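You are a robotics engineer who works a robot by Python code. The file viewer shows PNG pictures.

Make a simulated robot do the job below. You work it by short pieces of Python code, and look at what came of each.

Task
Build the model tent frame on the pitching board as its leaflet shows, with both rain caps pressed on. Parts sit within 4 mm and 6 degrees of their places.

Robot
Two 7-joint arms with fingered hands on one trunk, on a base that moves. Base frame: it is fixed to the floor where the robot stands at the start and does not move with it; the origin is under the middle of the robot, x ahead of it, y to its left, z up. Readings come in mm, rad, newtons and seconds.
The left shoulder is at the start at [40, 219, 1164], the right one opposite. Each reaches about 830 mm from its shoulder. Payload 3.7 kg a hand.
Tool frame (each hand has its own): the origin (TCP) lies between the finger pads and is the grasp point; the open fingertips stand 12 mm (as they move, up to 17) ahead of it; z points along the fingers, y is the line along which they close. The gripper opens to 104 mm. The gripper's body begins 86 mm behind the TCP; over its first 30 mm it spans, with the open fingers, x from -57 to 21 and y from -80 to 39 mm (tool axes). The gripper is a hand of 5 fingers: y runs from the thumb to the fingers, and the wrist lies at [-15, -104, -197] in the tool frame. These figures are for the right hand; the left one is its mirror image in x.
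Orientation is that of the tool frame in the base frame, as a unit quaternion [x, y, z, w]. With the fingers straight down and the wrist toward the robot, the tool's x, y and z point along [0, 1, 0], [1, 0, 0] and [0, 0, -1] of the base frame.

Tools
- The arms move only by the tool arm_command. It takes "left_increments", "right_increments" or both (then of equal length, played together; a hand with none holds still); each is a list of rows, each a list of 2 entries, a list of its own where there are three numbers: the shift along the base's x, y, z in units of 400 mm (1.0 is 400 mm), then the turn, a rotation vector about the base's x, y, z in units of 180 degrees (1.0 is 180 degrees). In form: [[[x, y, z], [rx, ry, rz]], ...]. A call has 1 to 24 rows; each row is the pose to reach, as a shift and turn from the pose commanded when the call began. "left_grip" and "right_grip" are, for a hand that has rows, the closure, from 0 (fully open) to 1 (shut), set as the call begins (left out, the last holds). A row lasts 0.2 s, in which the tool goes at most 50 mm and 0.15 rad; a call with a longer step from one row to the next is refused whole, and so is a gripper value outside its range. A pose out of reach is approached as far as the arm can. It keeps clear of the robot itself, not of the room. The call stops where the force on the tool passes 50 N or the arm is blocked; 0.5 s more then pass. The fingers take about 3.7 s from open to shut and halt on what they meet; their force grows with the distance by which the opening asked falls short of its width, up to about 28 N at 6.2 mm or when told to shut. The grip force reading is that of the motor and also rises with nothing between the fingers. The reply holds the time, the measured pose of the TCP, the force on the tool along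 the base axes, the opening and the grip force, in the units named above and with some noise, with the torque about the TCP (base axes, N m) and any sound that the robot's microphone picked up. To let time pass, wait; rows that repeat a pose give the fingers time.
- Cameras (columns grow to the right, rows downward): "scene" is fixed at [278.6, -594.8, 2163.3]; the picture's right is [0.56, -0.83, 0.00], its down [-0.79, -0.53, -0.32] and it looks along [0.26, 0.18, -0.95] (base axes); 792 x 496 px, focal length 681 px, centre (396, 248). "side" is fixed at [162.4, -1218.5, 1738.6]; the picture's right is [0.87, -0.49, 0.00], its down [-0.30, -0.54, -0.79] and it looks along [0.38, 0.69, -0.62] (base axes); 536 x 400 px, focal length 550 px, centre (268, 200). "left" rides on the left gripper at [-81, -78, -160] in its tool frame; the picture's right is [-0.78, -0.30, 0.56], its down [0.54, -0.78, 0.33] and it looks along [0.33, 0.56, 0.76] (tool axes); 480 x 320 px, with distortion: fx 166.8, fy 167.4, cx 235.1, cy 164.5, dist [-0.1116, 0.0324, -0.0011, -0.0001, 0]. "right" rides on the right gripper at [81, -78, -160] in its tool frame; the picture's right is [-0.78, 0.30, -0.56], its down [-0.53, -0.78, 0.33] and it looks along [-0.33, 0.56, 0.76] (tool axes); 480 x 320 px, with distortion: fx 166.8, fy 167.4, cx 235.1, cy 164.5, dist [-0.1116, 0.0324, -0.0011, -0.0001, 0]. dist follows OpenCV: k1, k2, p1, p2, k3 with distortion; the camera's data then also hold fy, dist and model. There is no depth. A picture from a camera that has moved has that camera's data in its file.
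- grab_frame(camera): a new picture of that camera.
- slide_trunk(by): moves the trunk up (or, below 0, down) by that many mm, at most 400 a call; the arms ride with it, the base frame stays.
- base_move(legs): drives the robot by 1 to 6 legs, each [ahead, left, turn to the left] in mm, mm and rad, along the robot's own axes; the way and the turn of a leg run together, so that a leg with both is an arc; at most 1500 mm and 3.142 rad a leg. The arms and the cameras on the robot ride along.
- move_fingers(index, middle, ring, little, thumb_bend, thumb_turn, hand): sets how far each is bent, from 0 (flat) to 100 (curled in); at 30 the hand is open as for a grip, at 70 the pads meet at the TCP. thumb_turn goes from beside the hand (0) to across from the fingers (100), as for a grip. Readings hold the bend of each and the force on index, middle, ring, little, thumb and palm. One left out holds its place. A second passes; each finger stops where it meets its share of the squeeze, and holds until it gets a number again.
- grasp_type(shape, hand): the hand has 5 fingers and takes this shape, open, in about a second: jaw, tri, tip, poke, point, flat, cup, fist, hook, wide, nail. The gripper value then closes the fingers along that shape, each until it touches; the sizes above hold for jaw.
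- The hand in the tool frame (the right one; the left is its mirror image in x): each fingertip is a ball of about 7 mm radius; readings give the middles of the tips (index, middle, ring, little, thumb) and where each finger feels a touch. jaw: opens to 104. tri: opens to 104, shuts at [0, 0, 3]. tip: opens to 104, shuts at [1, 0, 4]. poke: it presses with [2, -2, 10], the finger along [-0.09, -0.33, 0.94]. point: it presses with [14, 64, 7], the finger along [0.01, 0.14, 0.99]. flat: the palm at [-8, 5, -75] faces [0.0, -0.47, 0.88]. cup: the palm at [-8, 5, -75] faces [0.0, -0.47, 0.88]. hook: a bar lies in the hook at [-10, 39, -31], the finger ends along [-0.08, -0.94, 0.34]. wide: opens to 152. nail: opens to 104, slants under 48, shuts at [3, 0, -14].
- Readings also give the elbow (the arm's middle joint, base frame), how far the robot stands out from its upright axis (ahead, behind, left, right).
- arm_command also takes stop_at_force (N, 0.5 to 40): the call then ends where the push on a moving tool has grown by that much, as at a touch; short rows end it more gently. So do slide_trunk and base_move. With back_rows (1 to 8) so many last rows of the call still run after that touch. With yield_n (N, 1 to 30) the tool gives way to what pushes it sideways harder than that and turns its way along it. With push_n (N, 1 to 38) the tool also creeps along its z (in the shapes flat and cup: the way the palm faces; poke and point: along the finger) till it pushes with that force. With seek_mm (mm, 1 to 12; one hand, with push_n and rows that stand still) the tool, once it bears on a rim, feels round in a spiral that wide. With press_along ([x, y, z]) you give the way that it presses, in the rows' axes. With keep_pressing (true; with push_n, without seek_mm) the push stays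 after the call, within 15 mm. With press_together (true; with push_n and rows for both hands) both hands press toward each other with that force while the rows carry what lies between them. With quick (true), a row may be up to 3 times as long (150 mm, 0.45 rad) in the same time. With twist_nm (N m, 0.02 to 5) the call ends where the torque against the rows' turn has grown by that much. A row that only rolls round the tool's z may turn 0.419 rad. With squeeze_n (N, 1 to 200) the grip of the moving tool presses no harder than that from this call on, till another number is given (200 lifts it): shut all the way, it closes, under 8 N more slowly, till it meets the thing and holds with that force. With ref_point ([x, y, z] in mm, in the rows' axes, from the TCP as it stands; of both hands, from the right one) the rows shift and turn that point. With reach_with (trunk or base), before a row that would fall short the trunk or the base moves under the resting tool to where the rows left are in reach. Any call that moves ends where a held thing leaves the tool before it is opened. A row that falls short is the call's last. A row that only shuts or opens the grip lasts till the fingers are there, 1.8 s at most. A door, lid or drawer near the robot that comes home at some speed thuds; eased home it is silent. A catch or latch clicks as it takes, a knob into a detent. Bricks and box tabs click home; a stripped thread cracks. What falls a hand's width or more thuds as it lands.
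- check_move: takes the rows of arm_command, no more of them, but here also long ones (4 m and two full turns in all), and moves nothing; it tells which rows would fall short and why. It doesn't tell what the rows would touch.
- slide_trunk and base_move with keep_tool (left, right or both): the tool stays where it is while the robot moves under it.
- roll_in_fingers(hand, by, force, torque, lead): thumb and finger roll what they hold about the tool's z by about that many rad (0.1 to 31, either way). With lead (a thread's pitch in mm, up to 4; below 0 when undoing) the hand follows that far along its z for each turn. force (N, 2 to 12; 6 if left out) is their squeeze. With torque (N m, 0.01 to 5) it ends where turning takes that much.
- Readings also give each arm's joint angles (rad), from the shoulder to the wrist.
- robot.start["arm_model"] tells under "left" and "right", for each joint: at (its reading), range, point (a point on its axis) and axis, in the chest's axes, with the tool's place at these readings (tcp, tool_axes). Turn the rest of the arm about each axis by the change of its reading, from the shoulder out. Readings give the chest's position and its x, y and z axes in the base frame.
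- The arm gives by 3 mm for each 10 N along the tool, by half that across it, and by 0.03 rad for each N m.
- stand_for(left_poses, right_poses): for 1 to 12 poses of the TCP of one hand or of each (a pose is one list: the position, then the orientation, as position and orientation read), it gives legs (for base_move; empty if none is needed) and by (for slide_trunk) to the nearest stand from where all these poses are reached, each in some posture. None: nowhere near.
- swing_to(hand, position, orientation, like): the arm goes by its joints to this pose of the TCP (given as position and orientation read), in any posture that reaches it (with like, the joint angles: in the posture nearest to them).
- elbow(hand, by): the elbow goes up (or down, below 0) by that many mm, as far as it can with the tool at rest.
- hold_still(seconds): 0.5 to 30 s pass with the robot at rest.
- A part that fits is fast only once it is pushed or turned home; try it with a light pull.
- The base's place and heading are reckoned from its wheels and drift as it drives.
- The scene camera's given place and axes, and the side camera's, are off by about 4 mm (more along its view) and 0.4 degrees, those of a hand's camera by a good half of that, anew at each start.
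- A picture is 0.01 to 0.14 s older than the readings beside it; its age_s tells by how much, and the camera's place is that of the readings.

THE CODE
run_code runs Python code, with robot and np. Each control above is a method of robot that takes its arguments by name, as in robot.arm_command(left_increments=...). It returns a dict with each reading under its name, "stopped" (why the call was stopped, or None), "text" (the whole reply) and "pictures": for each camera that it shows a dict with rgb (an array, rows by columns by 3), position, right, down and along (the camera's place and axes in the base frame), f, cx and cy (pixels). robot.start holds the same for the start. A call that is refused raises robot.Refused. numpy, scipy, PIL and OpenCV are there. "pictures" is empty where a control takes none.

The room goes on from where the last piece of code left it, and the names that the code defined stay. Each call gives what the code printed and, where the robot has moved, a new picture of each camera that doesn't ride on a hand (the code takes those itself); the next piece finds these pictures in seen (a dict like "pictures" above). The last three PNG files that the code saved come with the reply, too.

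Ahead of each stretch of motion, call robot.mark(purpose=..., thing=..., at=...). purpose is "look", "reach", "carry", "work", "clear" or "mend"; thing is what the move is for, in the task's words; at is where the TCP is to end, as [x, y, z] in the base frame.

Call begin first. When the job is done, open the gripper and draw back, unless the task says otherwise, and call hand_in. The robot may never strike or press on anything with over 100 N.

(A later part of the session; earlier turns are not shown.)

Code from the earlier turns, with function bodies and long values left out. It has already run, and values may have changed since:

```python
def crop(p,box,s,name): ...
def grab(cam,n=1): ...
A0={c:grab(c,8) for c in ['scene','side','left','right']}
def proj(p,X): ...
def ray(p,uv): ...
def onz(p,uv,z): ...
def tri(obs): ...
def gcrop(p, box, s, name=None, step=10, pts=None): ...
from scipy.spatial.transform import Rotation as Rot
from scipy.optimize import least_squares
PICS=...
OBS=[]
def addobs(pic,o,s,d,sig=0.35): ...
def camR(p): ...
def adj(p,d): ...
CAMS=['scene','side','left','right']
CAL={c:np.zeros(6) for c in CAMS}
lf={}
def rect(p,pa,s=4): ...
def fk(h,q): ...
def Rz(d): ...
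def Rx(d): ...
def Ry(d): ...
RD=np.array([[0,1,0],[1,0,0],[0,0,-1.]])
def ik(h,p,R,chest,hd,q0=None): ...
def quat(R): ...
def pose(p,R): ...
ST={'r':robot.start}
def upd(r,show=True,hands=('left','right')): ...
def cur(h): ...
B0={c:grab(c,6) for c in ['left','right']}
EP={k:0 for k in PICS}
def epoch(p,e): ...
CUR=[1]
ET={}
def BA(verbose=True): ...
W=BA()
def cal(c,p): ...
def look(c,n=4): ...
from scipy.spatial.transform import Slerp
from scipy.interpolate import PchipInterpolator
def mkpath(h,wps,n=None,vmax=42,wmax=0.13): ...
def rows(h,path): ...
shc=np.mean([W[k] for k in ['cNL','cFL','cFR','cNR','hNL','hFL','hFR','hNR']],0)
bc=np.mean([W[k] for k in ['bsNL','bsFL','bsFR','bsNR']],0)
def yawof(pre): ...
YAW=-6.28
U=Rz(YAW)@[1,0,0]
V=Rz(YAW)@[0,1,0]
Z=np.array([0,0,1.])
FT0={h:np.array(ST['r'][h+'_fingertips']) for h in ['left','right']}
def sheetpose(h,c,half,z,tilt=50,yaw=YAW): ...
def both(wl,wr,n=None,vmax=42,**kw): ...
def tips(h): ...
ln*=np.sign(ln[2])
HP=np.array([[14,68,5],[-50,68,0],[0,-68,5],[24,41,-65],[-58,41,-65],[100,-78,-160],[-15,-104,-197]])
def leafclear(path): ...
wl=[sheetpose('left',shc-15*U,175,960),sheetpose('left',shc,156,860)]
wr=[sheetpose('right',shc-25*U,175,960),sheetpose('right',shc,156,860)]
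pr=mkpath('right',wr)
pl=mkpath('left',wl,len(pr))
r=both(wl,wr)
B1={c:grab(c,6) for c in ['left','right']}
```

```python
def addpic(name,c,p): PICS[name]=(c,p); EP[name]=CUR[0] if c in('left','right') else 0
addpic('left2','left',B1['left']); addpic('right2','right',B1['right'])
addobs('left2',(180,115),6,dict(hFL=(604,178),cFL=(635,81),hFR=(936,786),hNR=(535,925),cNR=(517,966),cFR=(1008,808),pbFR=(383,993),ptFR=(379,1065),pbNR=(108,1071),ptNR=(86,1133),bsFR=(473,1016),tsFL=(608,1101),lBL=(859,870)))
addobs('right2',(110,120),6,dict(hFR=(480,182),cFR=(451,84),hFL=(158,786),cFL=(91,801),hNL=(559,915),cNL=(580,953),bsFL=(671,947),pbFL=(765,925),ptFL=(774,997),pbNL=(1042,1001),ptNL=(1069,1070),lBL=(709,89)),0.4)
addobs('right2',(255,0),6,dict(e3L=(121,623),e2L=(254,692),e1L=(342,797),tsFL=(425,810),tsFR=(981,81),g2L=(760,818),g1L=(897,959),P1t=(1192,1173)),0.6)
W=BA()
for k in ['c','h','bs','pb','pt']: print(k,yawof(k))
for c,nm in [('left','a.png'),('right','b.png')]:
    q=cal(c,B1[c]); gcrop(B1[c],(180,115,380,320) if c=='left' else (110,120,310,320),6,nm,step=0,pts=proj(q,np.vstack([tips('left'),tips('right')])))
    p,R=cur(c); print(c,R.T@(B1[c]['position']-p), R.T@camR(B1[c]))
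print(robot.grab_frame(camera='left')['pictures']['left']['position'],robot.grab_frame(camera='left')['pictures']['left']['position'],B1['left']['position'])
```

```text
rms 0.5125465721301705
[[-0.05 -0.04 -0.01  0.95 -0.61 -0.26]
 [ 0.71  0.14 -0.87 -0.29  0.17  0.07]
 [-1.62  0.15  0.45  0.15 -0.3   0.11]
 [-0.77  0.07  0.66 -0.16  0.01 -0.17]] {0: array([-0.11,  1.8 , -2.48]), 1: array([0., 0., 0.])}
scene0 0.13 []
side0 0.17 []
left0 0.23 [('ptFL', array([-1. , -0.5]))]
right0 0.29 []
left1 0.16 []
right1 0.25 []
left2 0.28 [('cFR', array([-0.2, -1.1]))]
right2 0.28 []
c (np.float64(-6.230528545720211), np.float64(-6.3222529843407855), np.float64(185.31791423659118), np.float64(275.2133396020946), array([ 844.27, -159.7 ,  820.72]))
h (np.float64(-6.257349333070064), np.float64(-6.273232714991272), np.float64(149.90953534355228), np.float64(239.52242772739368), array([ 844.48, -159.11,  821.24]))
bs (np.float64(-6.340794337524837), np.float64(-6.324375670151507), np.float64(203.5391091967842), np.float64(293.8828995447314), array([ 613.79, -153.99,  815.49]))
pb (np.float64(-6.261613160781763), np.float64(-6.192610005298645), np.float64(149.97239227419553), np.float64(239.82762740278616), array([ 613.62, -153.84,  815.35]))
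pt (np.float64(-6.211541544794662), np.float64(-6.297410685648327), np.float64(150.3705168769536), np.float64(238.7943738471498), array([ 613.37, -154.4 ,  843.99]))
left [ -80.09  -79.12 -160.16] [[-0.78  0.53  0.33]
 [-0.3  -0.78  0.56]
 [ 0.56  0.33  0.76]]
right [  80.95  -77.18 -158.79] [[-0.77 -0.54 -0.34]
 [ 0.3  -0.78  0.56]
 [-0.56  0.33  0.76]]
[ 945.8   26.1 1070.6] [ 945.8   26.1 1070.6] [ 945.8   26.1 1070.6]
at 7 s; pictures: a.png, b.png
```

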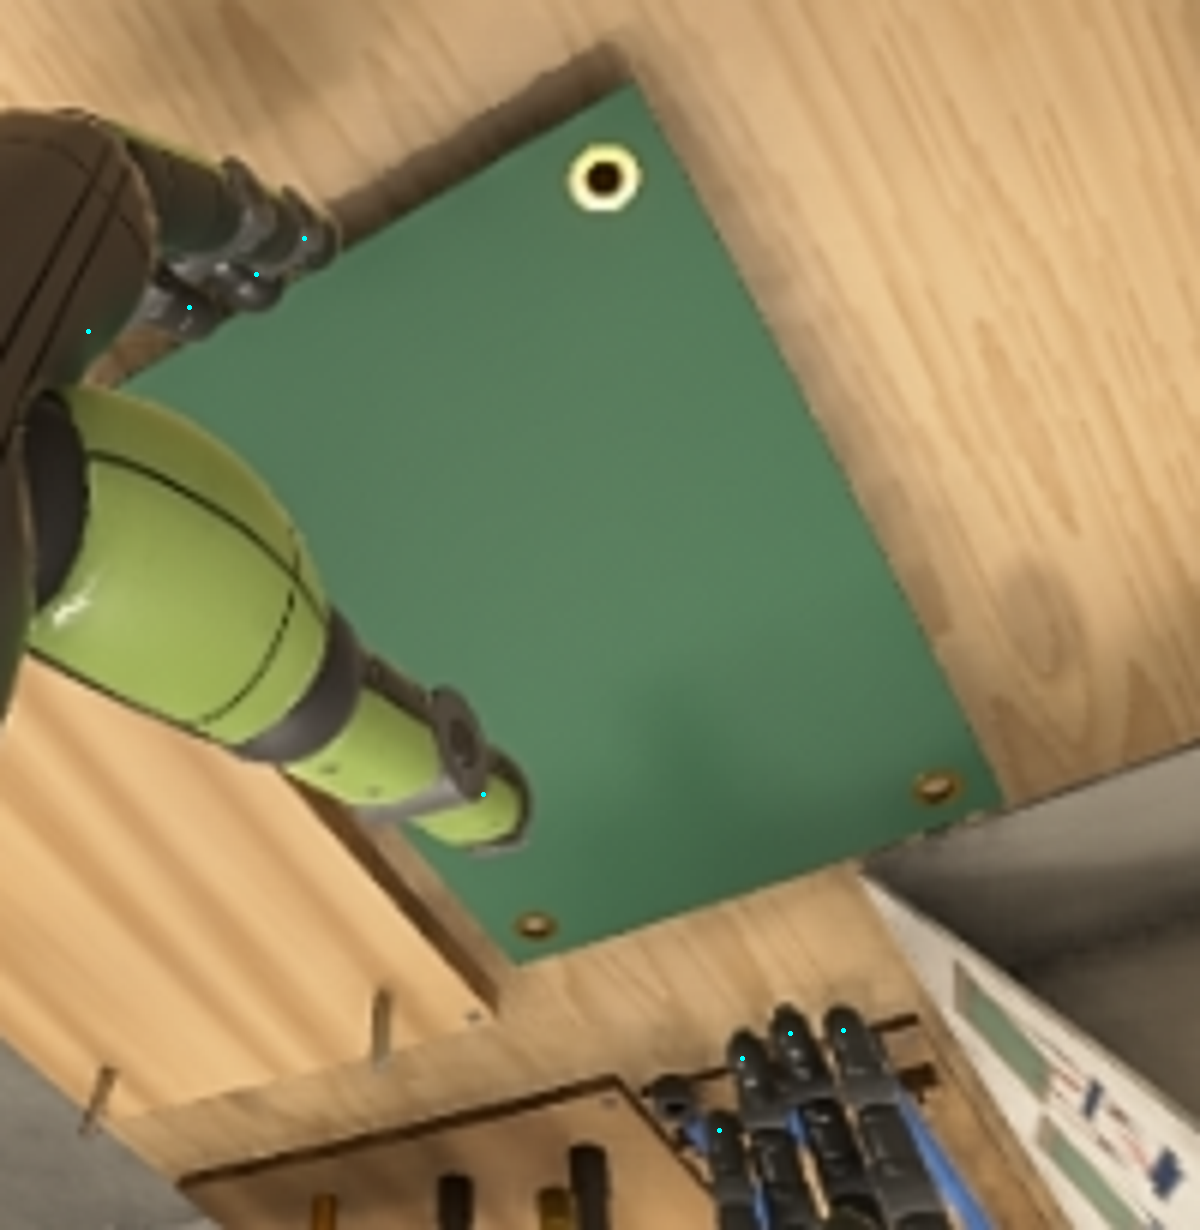

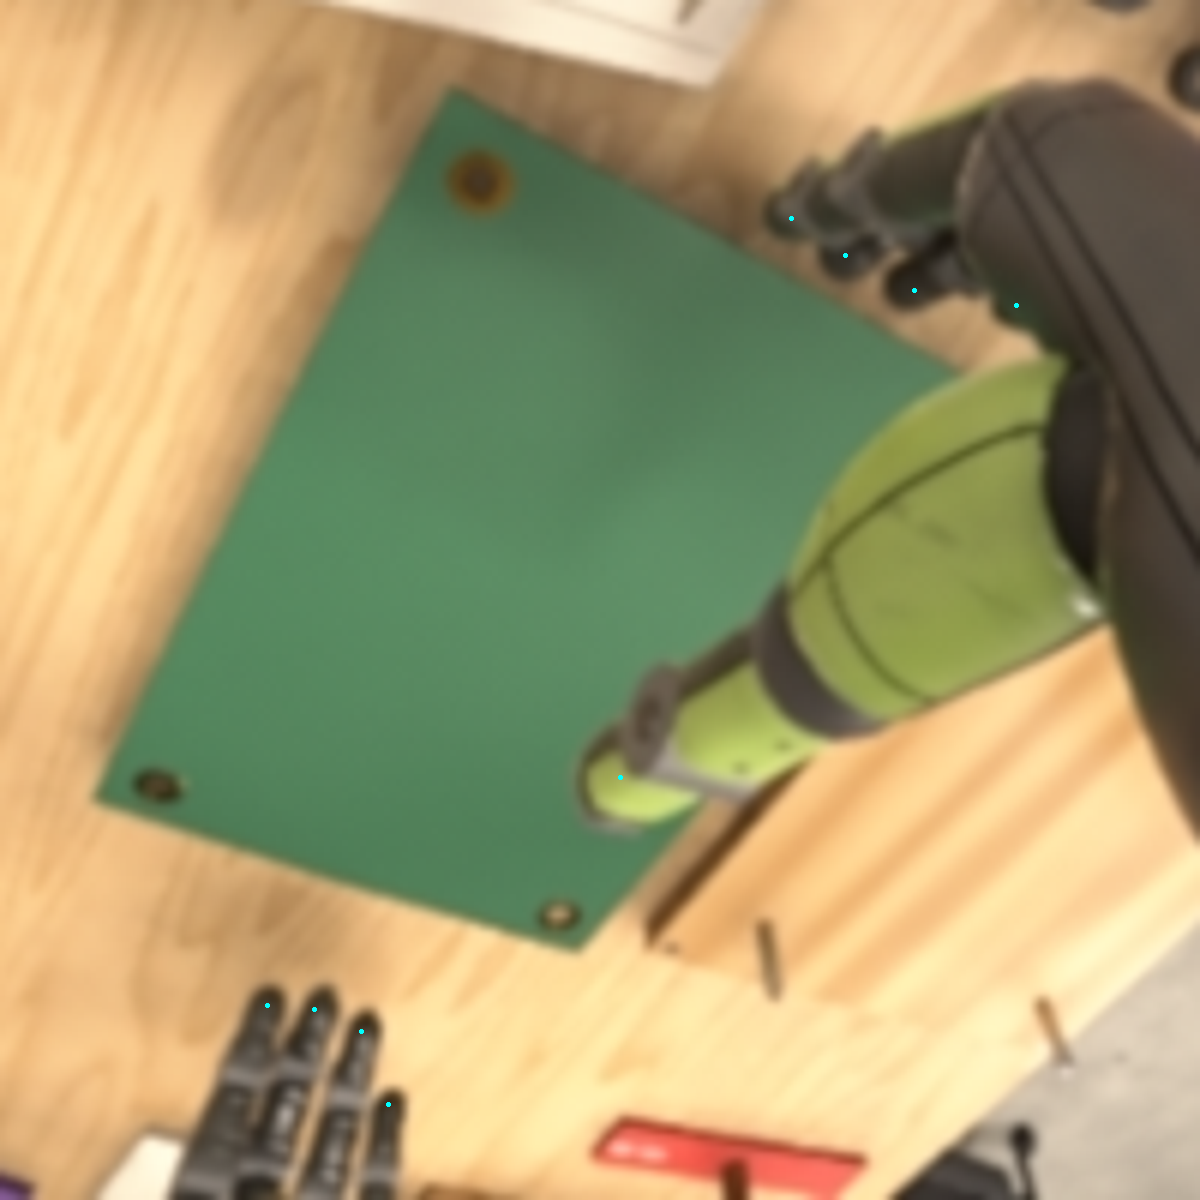

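```python
for h in ['left','right']:
    for rr,pc in [(robot.start,A0[h]),(ST['r'],B1[h])]:
        p=np.array(rr[h+'_position']);R=Rot.from_quat(rr[h+'_orientation']).as_matrix()
        print(h,camR(pc).T@(p-pc['position']),Rot.from_matrix(R.T@camR(pc)).as_rotvec()*1000)
shc=np.mean([W[k] for k in ['cNL','cFL','cFR','cNR','hNL','hFL','hFR','hNR']],0); bc=np.mean([W[k] for k in ['bsNL','bsFL','bsFR','bsNR']],0)
r=both([sheetpose('left',shc,150,813.2)],[sheetpose('right',shc,150,813.6)],n=6,stop_at_force=2.5)
def uvz(X,c): return (np.array(X)-np.r_[c[:2],0])@Rz(YAW)
print(uvz(tips('left'),shc),uvz(tips('right'),shc))
B2={c:grab(c,4) for c in ['left','right']}
for c,nm in [('left','a.png'),('right','b.png')]:
    q=cal(c,B2[c]); gcrop(B2[c],(180,110,380,320) if c=='left' else (100,110,300,320),5,nm,step=0,pts=proj(q,np.vstack([tips('left'),tips('right')]+[W[k] for k in W if k[0] in 'ch'])))
```

```text
left [  2.07  36.06 192.29] [ -675.    -672.72 -2505.62]
left [  3.61  34.54 192.66] [ -674.1   -671.39 -2506.81]
right [ -3.41  36.79 192.22] [-674.14  670.77 2506.66]
right [ -3.17  36.16 190.81] [-676.37  670.48 2502.33]
t 10.0 stopped: None
  left [869.6 -48.3 861.9] F [-0.9, -0.6, 1.0] T [0.02, -0.01, 0.0] open 103.9 ff [0.0, 0.0, 0.1, 0.0, 0.0, 0.1]
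  right [ 845.3 -275.1  858.7] F [0.5, -0.2, 0.8] T [0.02, -0.01, 0.01] open 103.6 ff [0.0, 0.0, 0.0, 0.1, 0.1, 0.0]
  {"left joints allow a turn about the tool's z of": [1.396, -0.349], "right joints allow a turn about the tool's z of": [0.349, -1.571]}
[[ 15.35 149.45 815.1 ]
 [  0.38 147.72 813.43]
 [-17.38 149.49 815.22]
 [-34.43 159.76 829.57]
 [ 15.11  72.98 906.04]] [[  16.57 -149.88  812.82]
 [   0.18 -148.36  810.3 ]
 [ -17.93 -149.96  812.87]
 [ -34.04 -161.48  826.22]
 [  17.31  -75.41  903.09]]
at 10 s; pictures: scene, side, a.png, b.png
```

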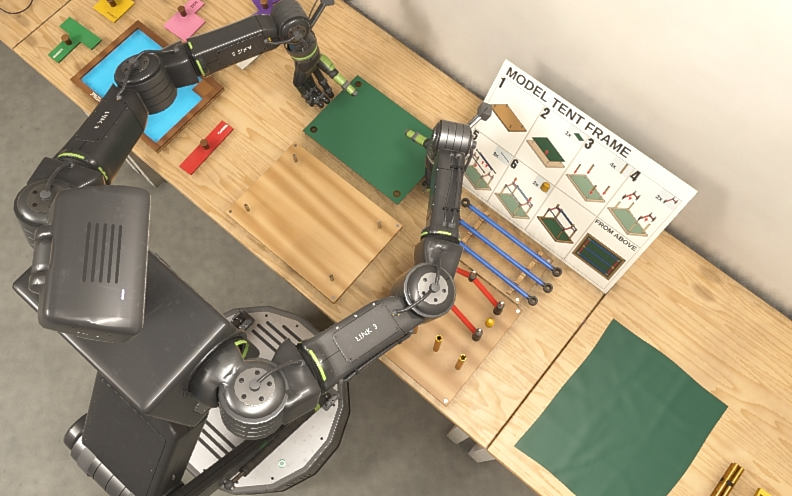

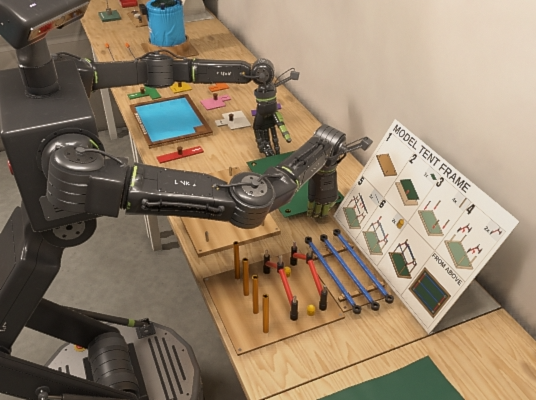

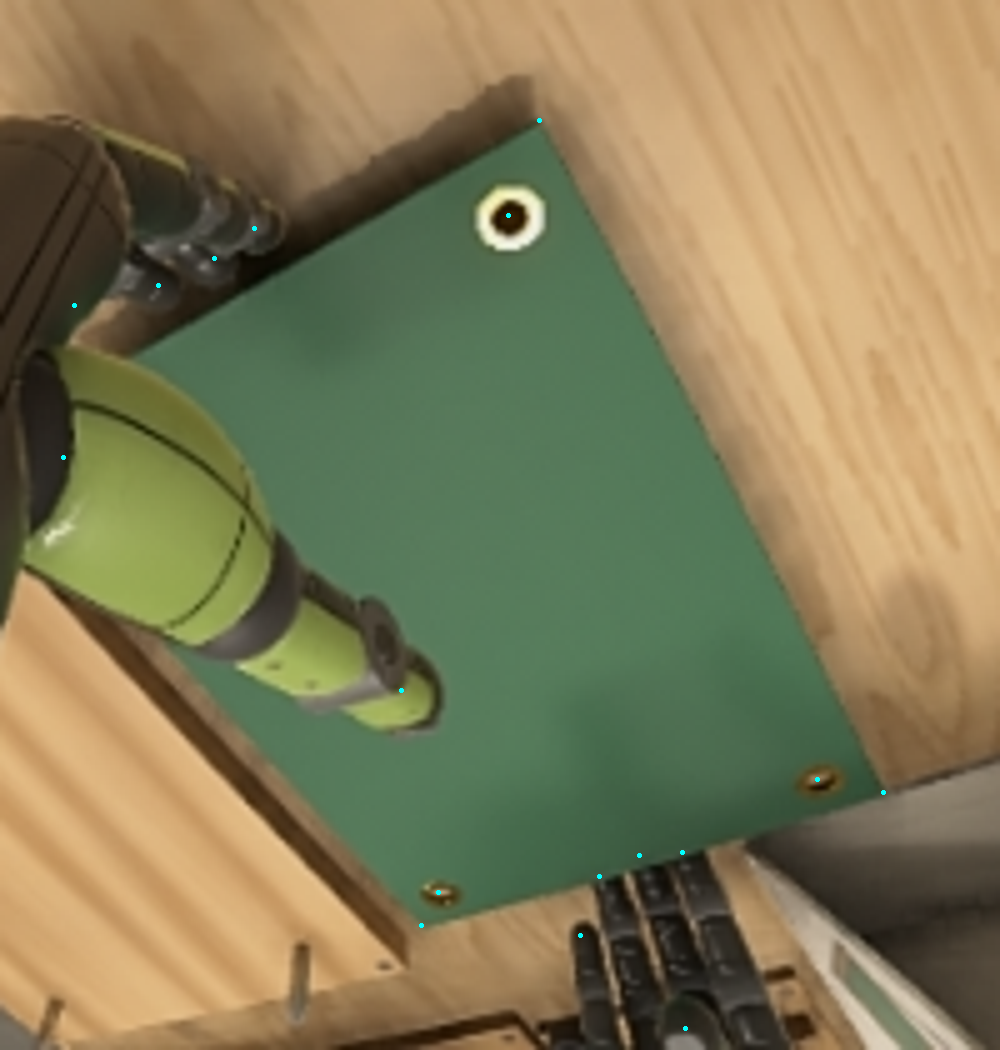

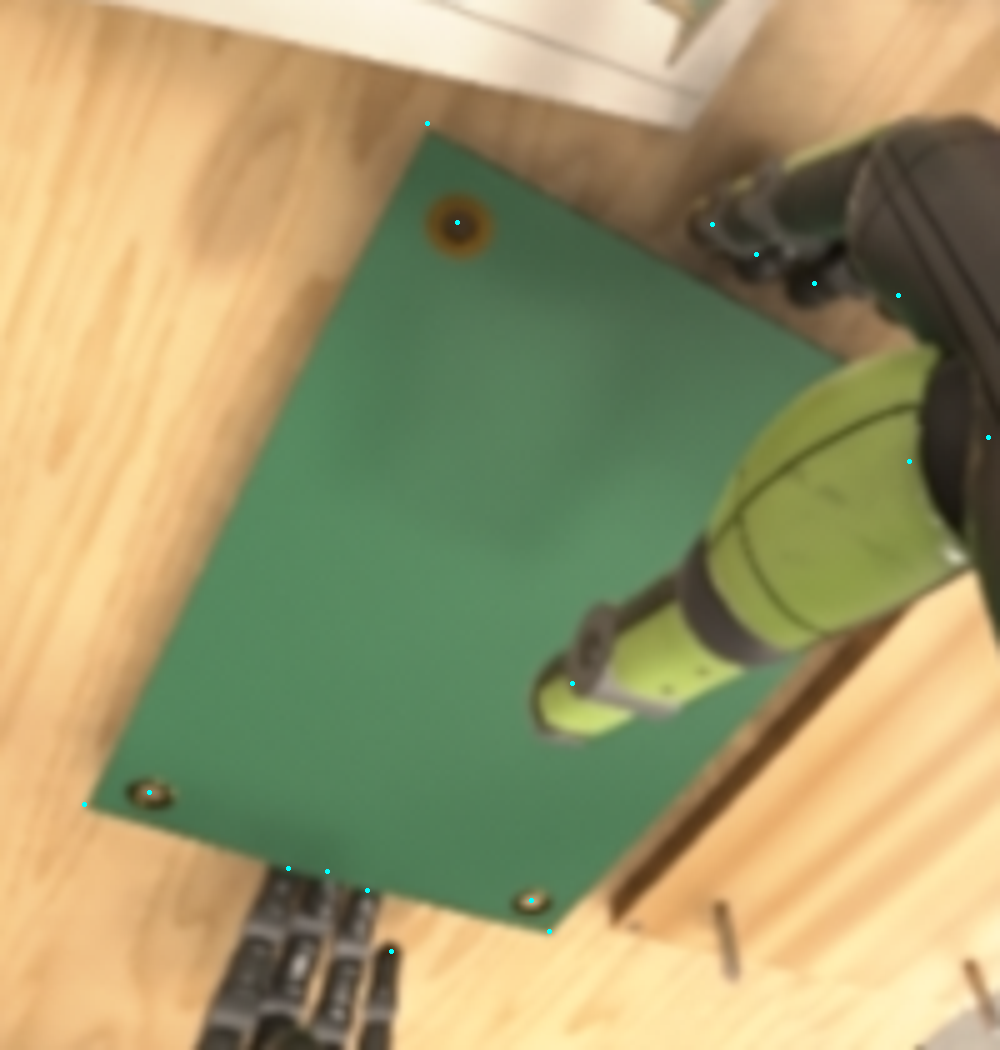

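```python
for h in ['left','right']:
    rr=ST['r']; p=np.array(rr[h+'_position'])
    for pc in [rr['pictures'].get(h),B2[h]]:
        if pc: print(h,pc['position'],camR(pc).T@(p-pc['position']))
def sh(d,rv=(0,0,0)): return [(np.array(d,float)/400).tolist(),(np.array(rv,float)/np.pi).tolist()]
dl=-5*V-2.3*Z+0.7*U; dr=5.3*V+0.5*U
r=upd(robot.arm_command(left_increments=[sh(dl*[.5,.5,.8]),sh(dl)],right_increments=[sh(dr*.5),sh(dr)]))
print(uvz(tips('left'),shc)[:3],uvz(tips('right'),shc)[:3])
ref=(shc-cur('right')[0]).tolist()
r=upd(robot.arm_command(left_increments=[sh([0,0,0])]*4,right_increments=[sh([0,0,0])]*4,press_together=True,push_n=4,ref_point=ref))
print(r['text'])
print(uvz(tips('left'),shc),uvz(tips('right'),shc))
def sheetviews():
    B={c:grab(c,4) for c in ['left','right']}
    for c,nm in [('left','a.png'),('right','b.png')]:
        q=cal(c,B[c]); gcrop(B[c],(180,110,380,320) if c=='left' else (100,110,300,320),5,nm,step=0,pts=proj(q,np.vstack([tips('left'),tips('right')])))
    return B
B3=sheetviews()
```

```text
left [ 948.9   22.6 1027.3] [  3.58  35.73 193.35]
right [ 906.5 -360.4 1023.5] [ -2.3   33.97 192.41]
t 10.9 stopped: None
  left [871.2 -50.5 859.6] F [-0.3, -1.5, 0.1] T [0.02, 0.02, 0.02] open 103.9 ff [0.1, 0.0, 0.0, 0.0, 0.0, 0.0]
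  right [ 847.1 -268.9  859.6] F [-0.1, -0.2, -0.2] T [-0.03, 0.02, -0.02] open 103.6 ff [0.1, 0.0, 0.0, 0.1, 0.0, 0.1]
  {"left joints allow a turn about the tool's z of": [1.396, -0.349], "right joints allow a turn about the tool's z of": [0.349, -1.745]}
[[ 17.18 147.44 812.8 ]
 [  2.21 145.71 811.13]
 [-15.55 147.48 812.92]] [[  17.68 -143.52  813.72]
 [   1.29 -142.    811.2 ]
 [ -16.81 -143.6   813.77]]
t 12.2 stopped: None
  left [870.3 -56.2 859. ] F [0.4, 2.4, -1.0] T [0.11, -0.01, 0.01] open 104.2 ff [1.5, 0.2, 0.5, 0.1, 0.0, 0.1]
  right [ 847.  -262.6  859. ] F [-1.3, -2.7, -1.1] T [-0.09, 0.02, 0.0] open 103.7 ff [1.1, 0.2, 0.5, 0.0, 0.0, 0.0]
  {'left_mean force': [-0.04, 1.31, -0.25], 'left_touch': [[-5.7, 53.1, 0.8], None, [27.9, 53.9, -1.6], None, None], 'right_mean force': [-0.44, -1.08, 0.05], 'right_touch': [[5.7, 53.7, 1.4], None, [-27.8, 55.5, -2.0], None, None], "left joints allow a turn about the tool's z of": [1.396, -0.349], "right joints allow a turn about the tool's z of": [0.349, -1.745]}
time_s: 12.2
left_position: [870.3, -56.2, 859.0]
left_orientation: [0.013, 0.907, -0.421, 0.005]
left_force: [0.4, 2.4, -1.0]
left_mean force: [-0.04, 1.31, -0.25]
left_ft_torque: [0.11, -0.01, 0.01]
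left_opening: 104.2
left_finger_force: 0.1
left_shape: jaw
left_bend: [29.0, 30.0, 30.0, 30.0, 30.0, 97.0]
left_finger forces: [1.5, 0.2, 0.5, 0.1, 0.0, 0.1]
left_fingertips: [[-6.5, 59.5, 1.8], [10.4, 59.8, 3.8], [27.9, 60.3, -0.1], [43.7, 56.6, -18.5], [0.5, -59.7, 2.5]]
left_touch: [[-5.7, 53.1, 0.8], -, [27.9, 53.9, -1.6], -, -]
left_joint angles: [1.253, 0.45, -1.22, 0.948, -1.742, 1.435, -1.049]
left_elbow: [589.5, 167.3, 1073.4]
right_position: [847.0, -262.6, 859.0]
right_orientation: [0.902, -0.091, 0.053, -0.419]
right_force: [-1.3, -2.7, -1.1]
right_mean force: [-0.44, -1.08, 0.05]
right_ft_torque: [-0.09, 0.02, 0.0]
right_opening: 103.7
right_finger_force: 0.0
right_shape: jaw
right_bend: [29.0, 30.0, 29.0, 30.0, 30.0, 97.0]
right_finger forces: [1.1, 0.2, 0.5, 0.0, 0.0, 0.0]
right_fingertips: [[6.0, 59.7, 1.9], [-10.8, 59.2, 4.5], [-28.1, 60.2, -0.1], [-43.2, 57.2, -18.8], [0.5, -59.5, 1.8]]
right_touch: [[5.7, 53.7, 1.4], -, [-27.8, 55.5, -2.0], -, -]
right_joint angles: [1.278, 0.271, -1.265, 0.895, 1.375, -1.405, 2.236]
right_elbow: [541.7, -456.3, 1078.0]
left joints allow a turn about the tool's z of: [1.396, -0.349]
right joints allow a turn about the tool's z of: [0.349, -1.745]
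trunk travel left (down, up): [-401.0, 71.0]
robot x, y, heading: [232.2, -136.4, -0.112]
stands out: [651.0, 343.0, 415.0, 360.0]
chest position: [238.1, -134.9, 1161.3]
chest axes: [[0.9937, -0.1117, -0.0036], [0.1117, 0.9937, -0.0004], [0.0037, 0.0, 1.0]]
[[ 18.54 142.98 812.54]
 [  1.87 140.13 810.68]
 [-15.9  141.84 812.47]
 [-32.97 152.   826.85]
 [ 16.75  65.01 902.96]] [[  17.06 -139.76  812.2 ]
 [   0.61 -135.77  810.59]
 [ -17.06 -138.18  812.45]
 [ -33.6  -148.96  826.48]
 [  17.52  -62.79  903.39]]
at 12 s; pictures: scene, side, a.png, b.png
```

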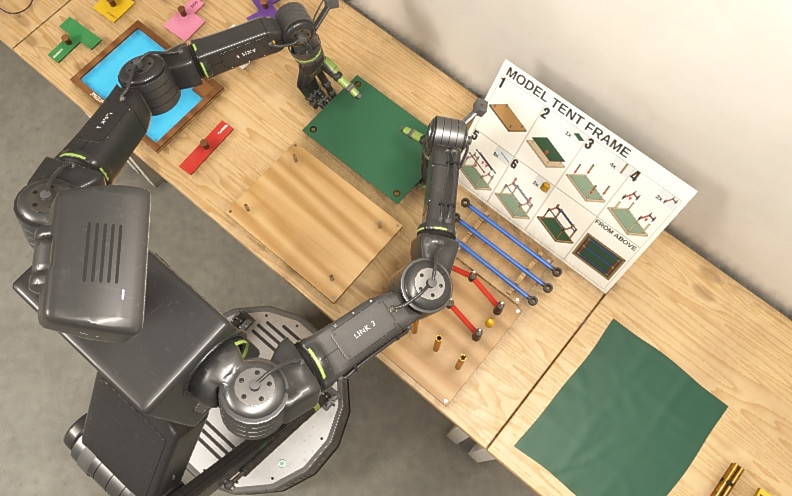

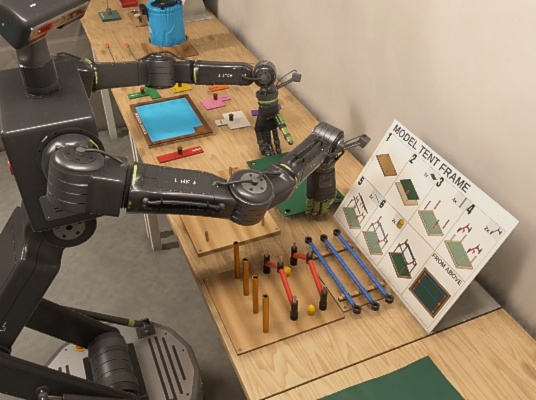

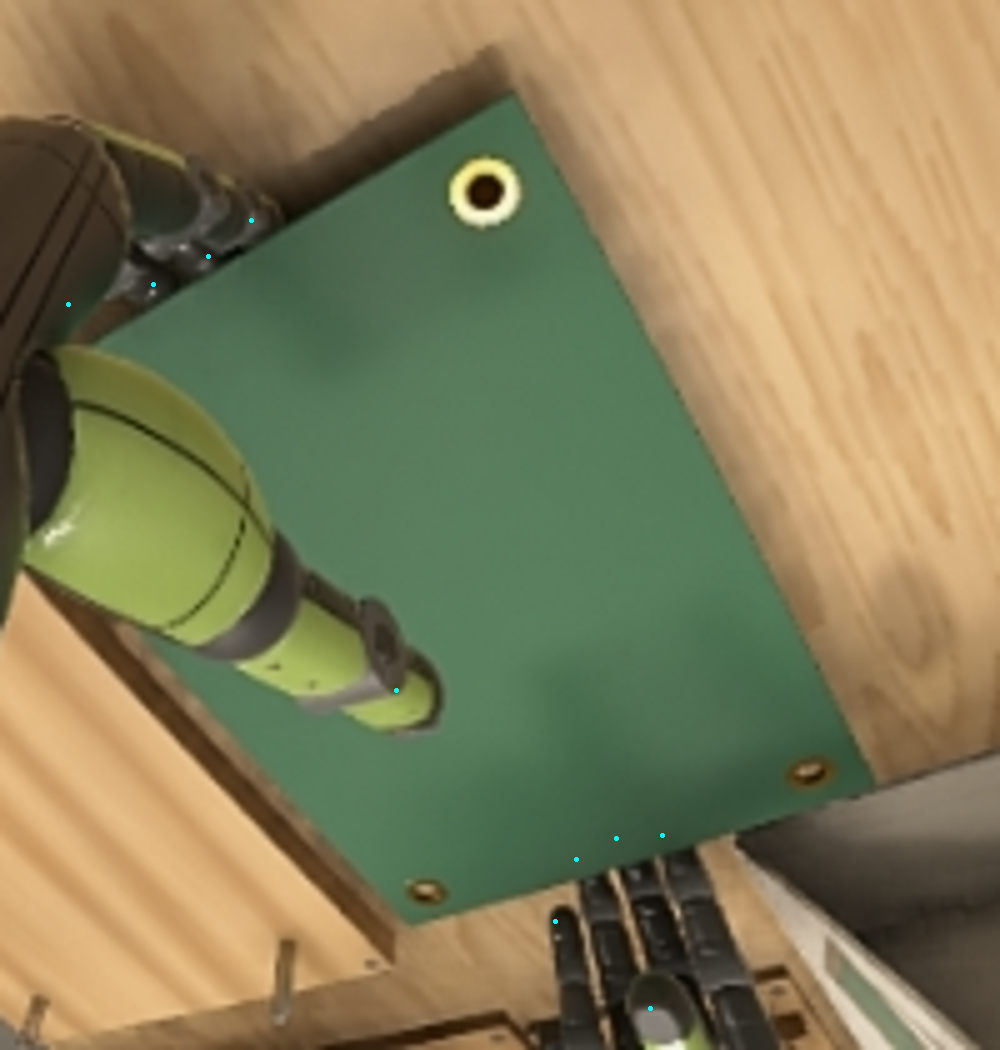

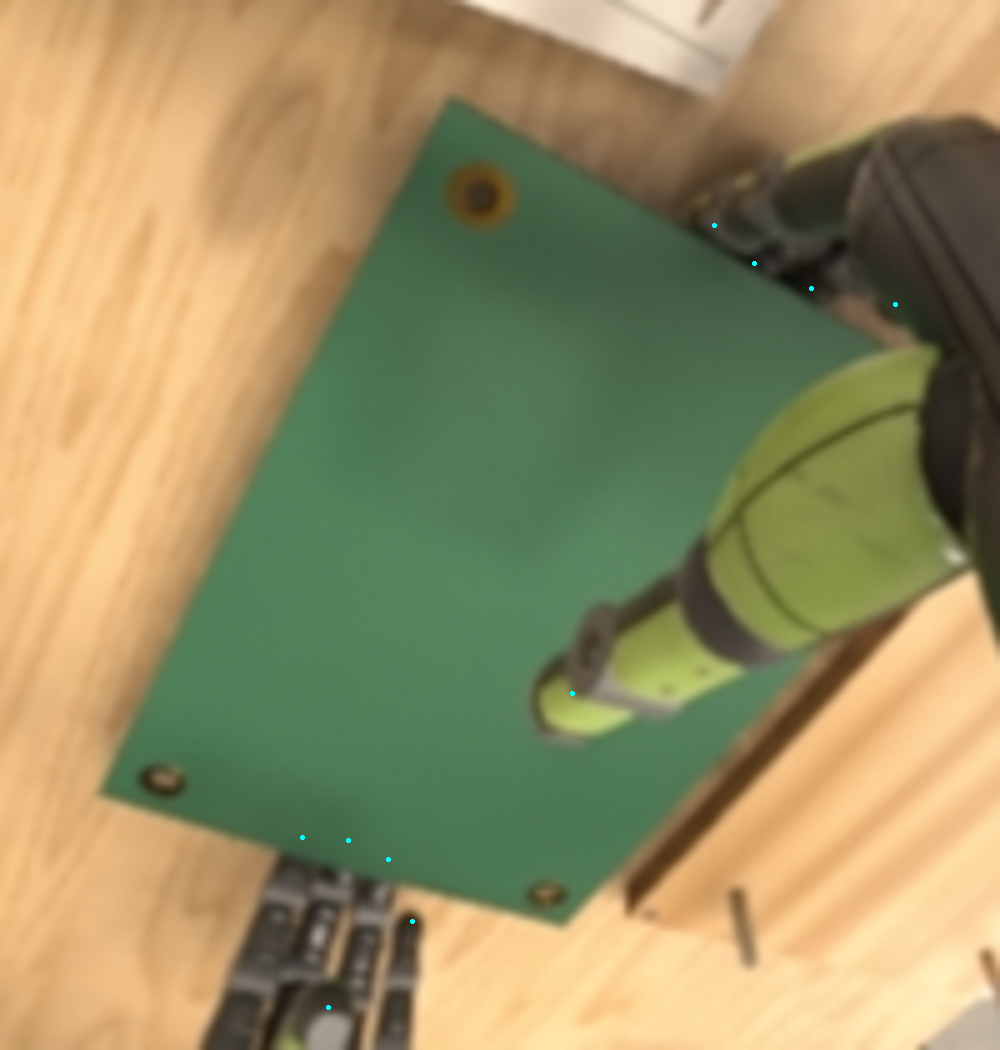

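```python
def carry2(ds,yaws=None,c=None,push=4,**kw):
    c=(cur('left')[0]+cur('right')[0])/2-[0,0,38]-14*U if c is None else c
    rw=[sh(d,(0,0,0) if yaws is None else yaws[i]) for i,d in enumerate(ds)]
    return upd(robot.arm_command(left_increments=rw,right_increments=rw,press_together=True,push_n=push,ref_point=(c-cur('right')[0]).tolist(),**kw))
robot.mark(purpose='carry',thing='ground sheet',at=(cur('right')[0]+np.r_[(bc-shc)[:2],13]).tolist())
r=carry2([z*Z for z in [1,4,9,16,24,32,38,42]])
print(uvz(tips('left'),shc),uvz(tips('right'),shc))
B4=sheetviews()
```

```text
t 14.3 stopped: None
  left [870.  -59.2 900.2] F [-0.3, 0.7, -0.1] T [0.04, -0.02, 0.0] open 100.7 ff [1.0, 0.0, 0.4, 0.1, 0.1, 0.0]
  right [ 849.4 -260.3  902.8] F [-0.4, -2.2, 0.2] T [0.01, 0.0, 0.02] open 100.9 ff [1.1, 0.0, 0.1, 0.1, 0.0, 0.0]
  {'left_touch': [[-6.0, 47.8, -4.8], None, [29.2, 53.9, -5.2], None, None], 'right_touch': [[6.3, 46.8, -8.0], None, None, None, None], "left joints allow a turn about the tool's z of": [1.571, -0.349], "right joints allow a turn about the tool's z of": [0.349, -1.745]}
[[ 18.92 136.06 856.33]
 [  1.94 137.15 851.89]
 [-15.82 138.9  853.69]
 [-32.85 149.11 868.1 ]
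 [ 16.72  61.99 944.16]] [[  19.59 -131.74  859.13]
 [   2.68 -132.8   854.12]
 [ -15.03 -133.78  855.7 ]
 [ -31.49 -146.16  869.96]
 [  19.7   -60.63  947.53]]
at 15 s; pictures: scene, side, a.png, b.png
```

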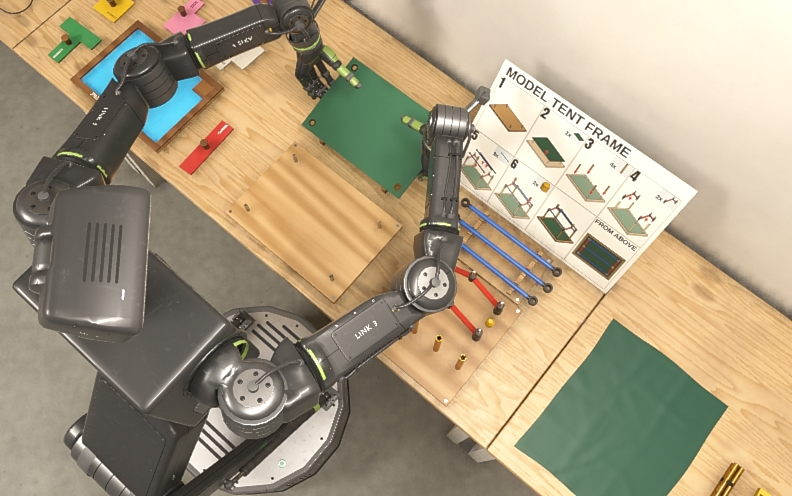

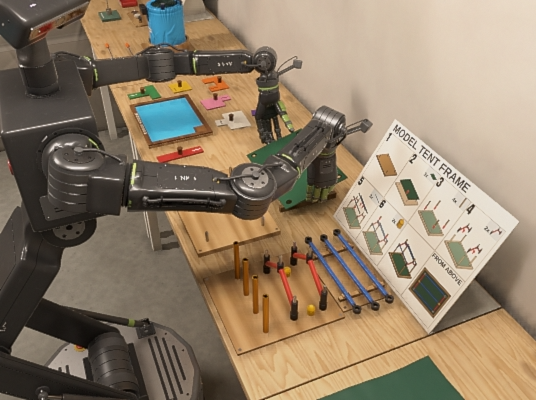

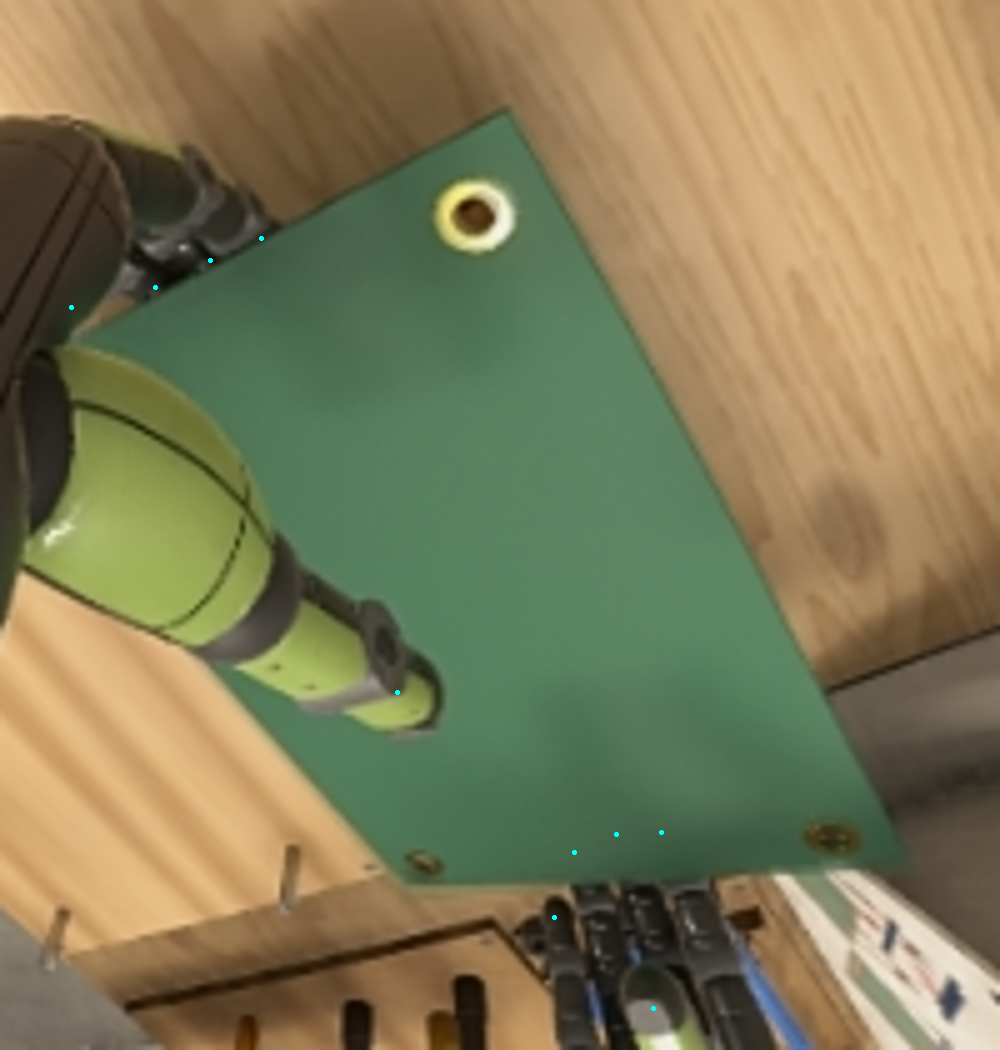

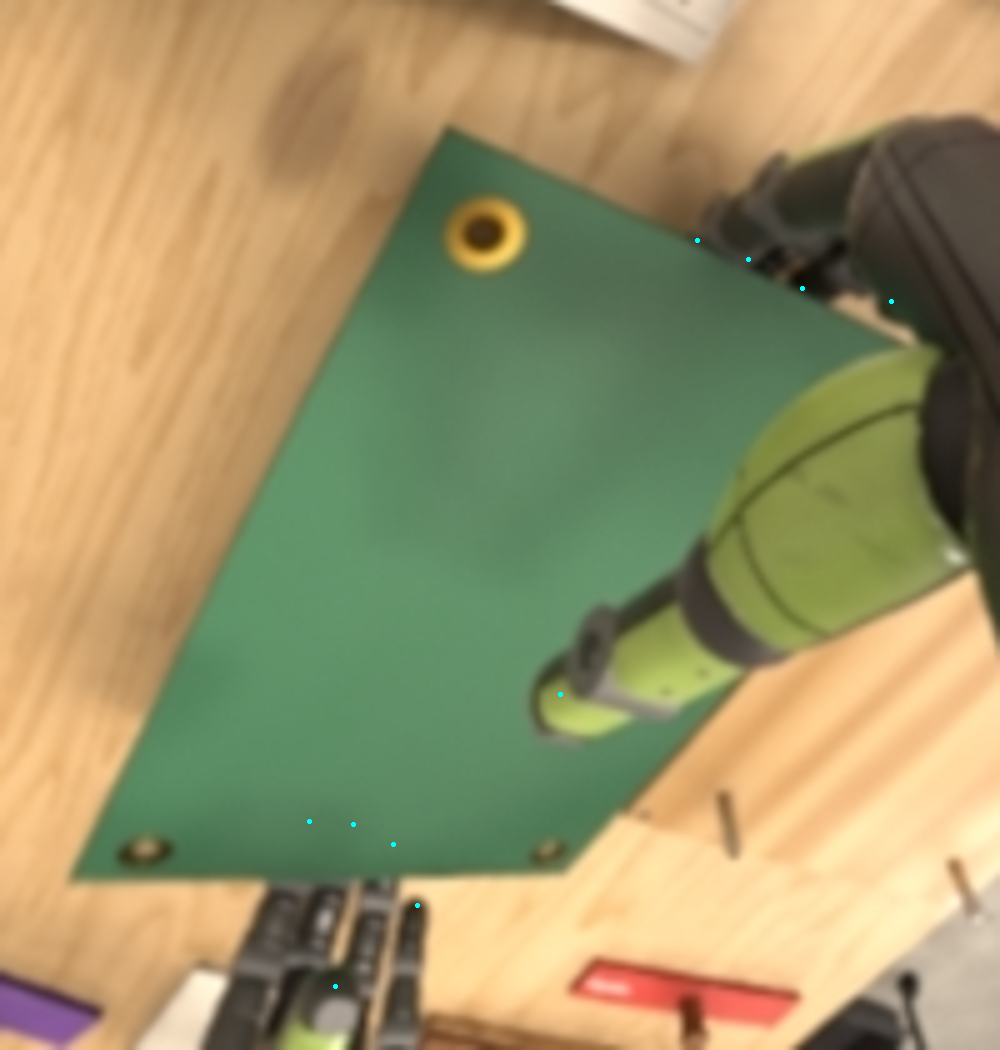

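```python
SM={}
for k,(a,b) in dict(NL=(-1,1),FL=(1,1),FR=(1,-1),NR=(-1,-1)).items():
    SM['h'+k]=np.array([75*a,120*b,.5]); SM['c'+k]=np.array([92.7*a,137.7*b,0])
def fitrigid(model,obs,c0,R0):
    def f(x):
        R=R0@Rot.from_rotvec(x[3:]).as_matrix()
        return np.concatenate([proj(p,c0+x[:3]+R@model[k])[0]-uv for p,k,uv in obs])
    s=least_squares(f,np.zeros(6),x_scale=[1,1,1,.01,.01,.01]); print('fit rms',np.sqrt(np.mean(s.fun**2)).round(2),'c',c0+s.x[:3],'rot deg',np.degrees(s.x[3:]))
    return c0+s.x[:3],R0@Rot.from_rotvec(s.x[3:]).as_matrix()
def ob(p,o,s,d): return [(p,k,np.array([o[0]+x/s,o[1]+y/s])) for k,(x,y) in d.items()]
o=ob(cal('left',B4['left']),(180,110),5,dict(hFL=(475,215),cFL=(508,105),hFR=(831,837),cFR=(914,865),hNR=(423,862),cNR=(401,884)))+ob(cal('right',B4['right']),(100,110),5,dict(hFR=(484,233),cFR=(446,123),hFL=(146,851),cFL=(68,883),hNL=(548,851),cNL=(567,872)))
c_,R_=fitrigid(SM,o,shc+42*Z,Rz(YAW))
print(uvz(c_,shc),{k:(c_+R_@v).round(1) for k,v in SM.items() if k[0]=='c'})
print(r['text'])
```

```text
fit rms 0.9 c [ 843.8  -156.04  869.53] rot deg [  0.07 -14.13   0.29]
[ -0.94   3.28 869.53] {'cNL': array([768.7,  -9.7, 847. ]), 'cFL': array([947.6, -28.5, 892.2]), 'cFR': array([ 918.9, -302.4,  892.1]), 'cNR': array([ 740. , -283.6,  846.8])}
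time_s: 14.3
left_position: [870.0, -59.2, 900.2]
left_orientation: [0.014, 0.907, -0.421, 0.004]
left_force: [-0.3, 0.7, -0.1]
left_ft_torque: [0.04, -0.02, 0.0]
left_opening: 100.7
left_finger_force: 0.0
left_shape: jaw
left_bend: [34.0, 30.0, 29.0, 30.0, 30.0, 97.0]
left_finger forces: [1.0, 0.0, 0.4, 0.1, 0.1, 0.0]
left_fingertips: [[-6.5, 55.0, 3.1], [10.4, 59.8, 3.8], [27.9, 60.3, -0.1], [43.7, 56.6, -18.5], [0.5, -59.7, 2.5]]
left_touch: [[-6.0, 47.8, -4.8], -, [29.2, 53.9, -5.2], -, -]
left_joint angles: [1.316, 0.464, -1.208, 0.991, -1.721, 1.508, -1.011]
left_elbow: [592.5, 169.5, 1093.9]
right_position: [849.4, -260.3, 902.8]
right_orientation: [0.9, -0.091, 0.052, -0.423]
right_force: [-0.4, -2.2, 0.2]
right_ft_torque: [0.01, 0.0, 0.02]
right_opening: 100.9
right_finger_force: 0.1
right_shape: jaw
right_bend: [34.0, 30.0, 30.0, 30.0, 30.0, 97.0]
right_finger forces: [1.1, 0.0, 0.1, 0.1, 0.0, 0.0]
right_fingertips: [[6.0, 53.8, 3.6], [-10.8, 59.2, 4.5], [-28.3, 59.5, 1.2], [-43.2, 57.2, -18.8], [0.5, -59.5, 1.8]]
right_touch: [[6.3, 46.8, -8.0], -, -, -, -]
right_joint angles: [1.332, 0.284, -1.232, 0.941, 1.391, -1.48, 2.269]
right_elbow: [540.6, -461.8, 1095.4]
left joints allow a turn about the tool's z of: [1.571, -0.349]
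right joints allow a turn about the tool's z of: [0.349, -1.745]
trunk travel left (down, up): [-401.0, 71.0]
robot x, y, heading: [232.2, -136.4, -0.112]
stands out: [651.0, 343.0, 419.0, 366.0]
chest position: [238.1, -134.9, 1161.3]
chest axes: [[0.9937, -0.1118, -0.0037], [0.1118, 0.9937, -0.0004], [0.0037, 0.0, 1.0]]
at 15 s; pictures: none, as the robot has not moved
```

```python
def rigid2(c,ds,rvs,sep=None):
    out={}
    for h,s in [('left',1),('right',-1)]:
        p=cur(h)[0]
        out[h+'_increments']=[sh(d+Rot.from_rotvec(rv).apply(p-c)-(p-c)+(0 if sep is None else s*sep[i]*V),rv) for i,(d,rv) in enumerate(zip(ds,rvs))]
    return out
def ease(n): 
    t=np.arange(1,n+1)/n; return t*t*(3-2*t)
e=ease(16); d=np.r_[(bc-c_)[:2],0]
rv=Rot.from_matrix(Rz(-6.3)@R_.T).as_rotvec()
ds=[a*d+Z*np.interp(a,[0,.15,.6,1],[0,8,6,-4]) for a in e]; rvs=[rv*min(1,a/0.5) for a in e]
kw=rigid2(c_,ds,rvs); ck=robot.check_move(**kw)['text']; print(ck)
if ck.startswith('every'):
    r=upd(robot.arm_command(**kw)); print(r['left_bend'],r['right_bend'],r['right_joint angles'])
    print(uvz(tips('left'),bc),uvz(tips('right'),bc))
    B5=sheetviews()
```

```text
every row is in reach
left fingertips at the last pose, as now bent (base frame): [[644.0, -31.0, 853.0], [627.0, -22.0, 849.0], [610.0, -18.0, 854.0], [599.0, -5.0, 872.0], [656.0, -99.0, 935.0]]
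right fingertips at the last pose, as now bent (base frame): [[617.0, -283.0, 854.0], [596.0, -290.0, 849.0], [580.0, -290.0, 855.0], [566.0, -299.0, 872.0], [643.0, -221.0, 935.0]]
t 18.8 stopped: None
  left [646.7 -57.5 893.7] F [-0.1, 2.6, -0.6] T [0.05, -0.02, -0.07] open 103.9 ff [1.1, 0.1, 0.5, 0.4, 0.1, 0.1]
  right [ 625.2 -260.7  894. ] F [0.4, -2.4, -0.5] T [-0.09, 0.0, 0.11] open 103.9 ff [0.0, 0.0, 2.1, 0.0, 0.1, 0.0]
  {'left_touch': [[-5.9, 45.5, -19.2], None, [30.3, 55.0, -12.8], [42.1, 56.2, -13.6], None], 'right_touch': [None, None, [-27.6, 56.1, 3.9], None, None], "left joints allow a turn about the tool's z of": [1.92, -6.283], "right joints allow a turn about the tool's z of": [0.349, -6.283]}
[29.0, 30.0, 30.0, 31.0, 30.0, 97.0] [30.0, 30.0, 30.0, 30.0, 30.0, 97.0] [1.11, 0.696, -1.185, 1.874, 1.539, -1.632, 2.813]
[[ 15.37 136.88 846.25]
 [ -1.71 133.97 849.64]
 [-17.77 135.31 855.19]
 [-30.89 146.14 873.57]
 [ 35.87  58.94 936.37]] [[  15.   -141.04  848.54]
 [  -1.84 -138.09  850.21]
 [ -17.63 -140.01  856.89]
 [ -31.19 -151.21  873.94]
 [  37.52  -65.49  936.26]]
at 19 s; pictures: scene, side, a.png, b.png
```

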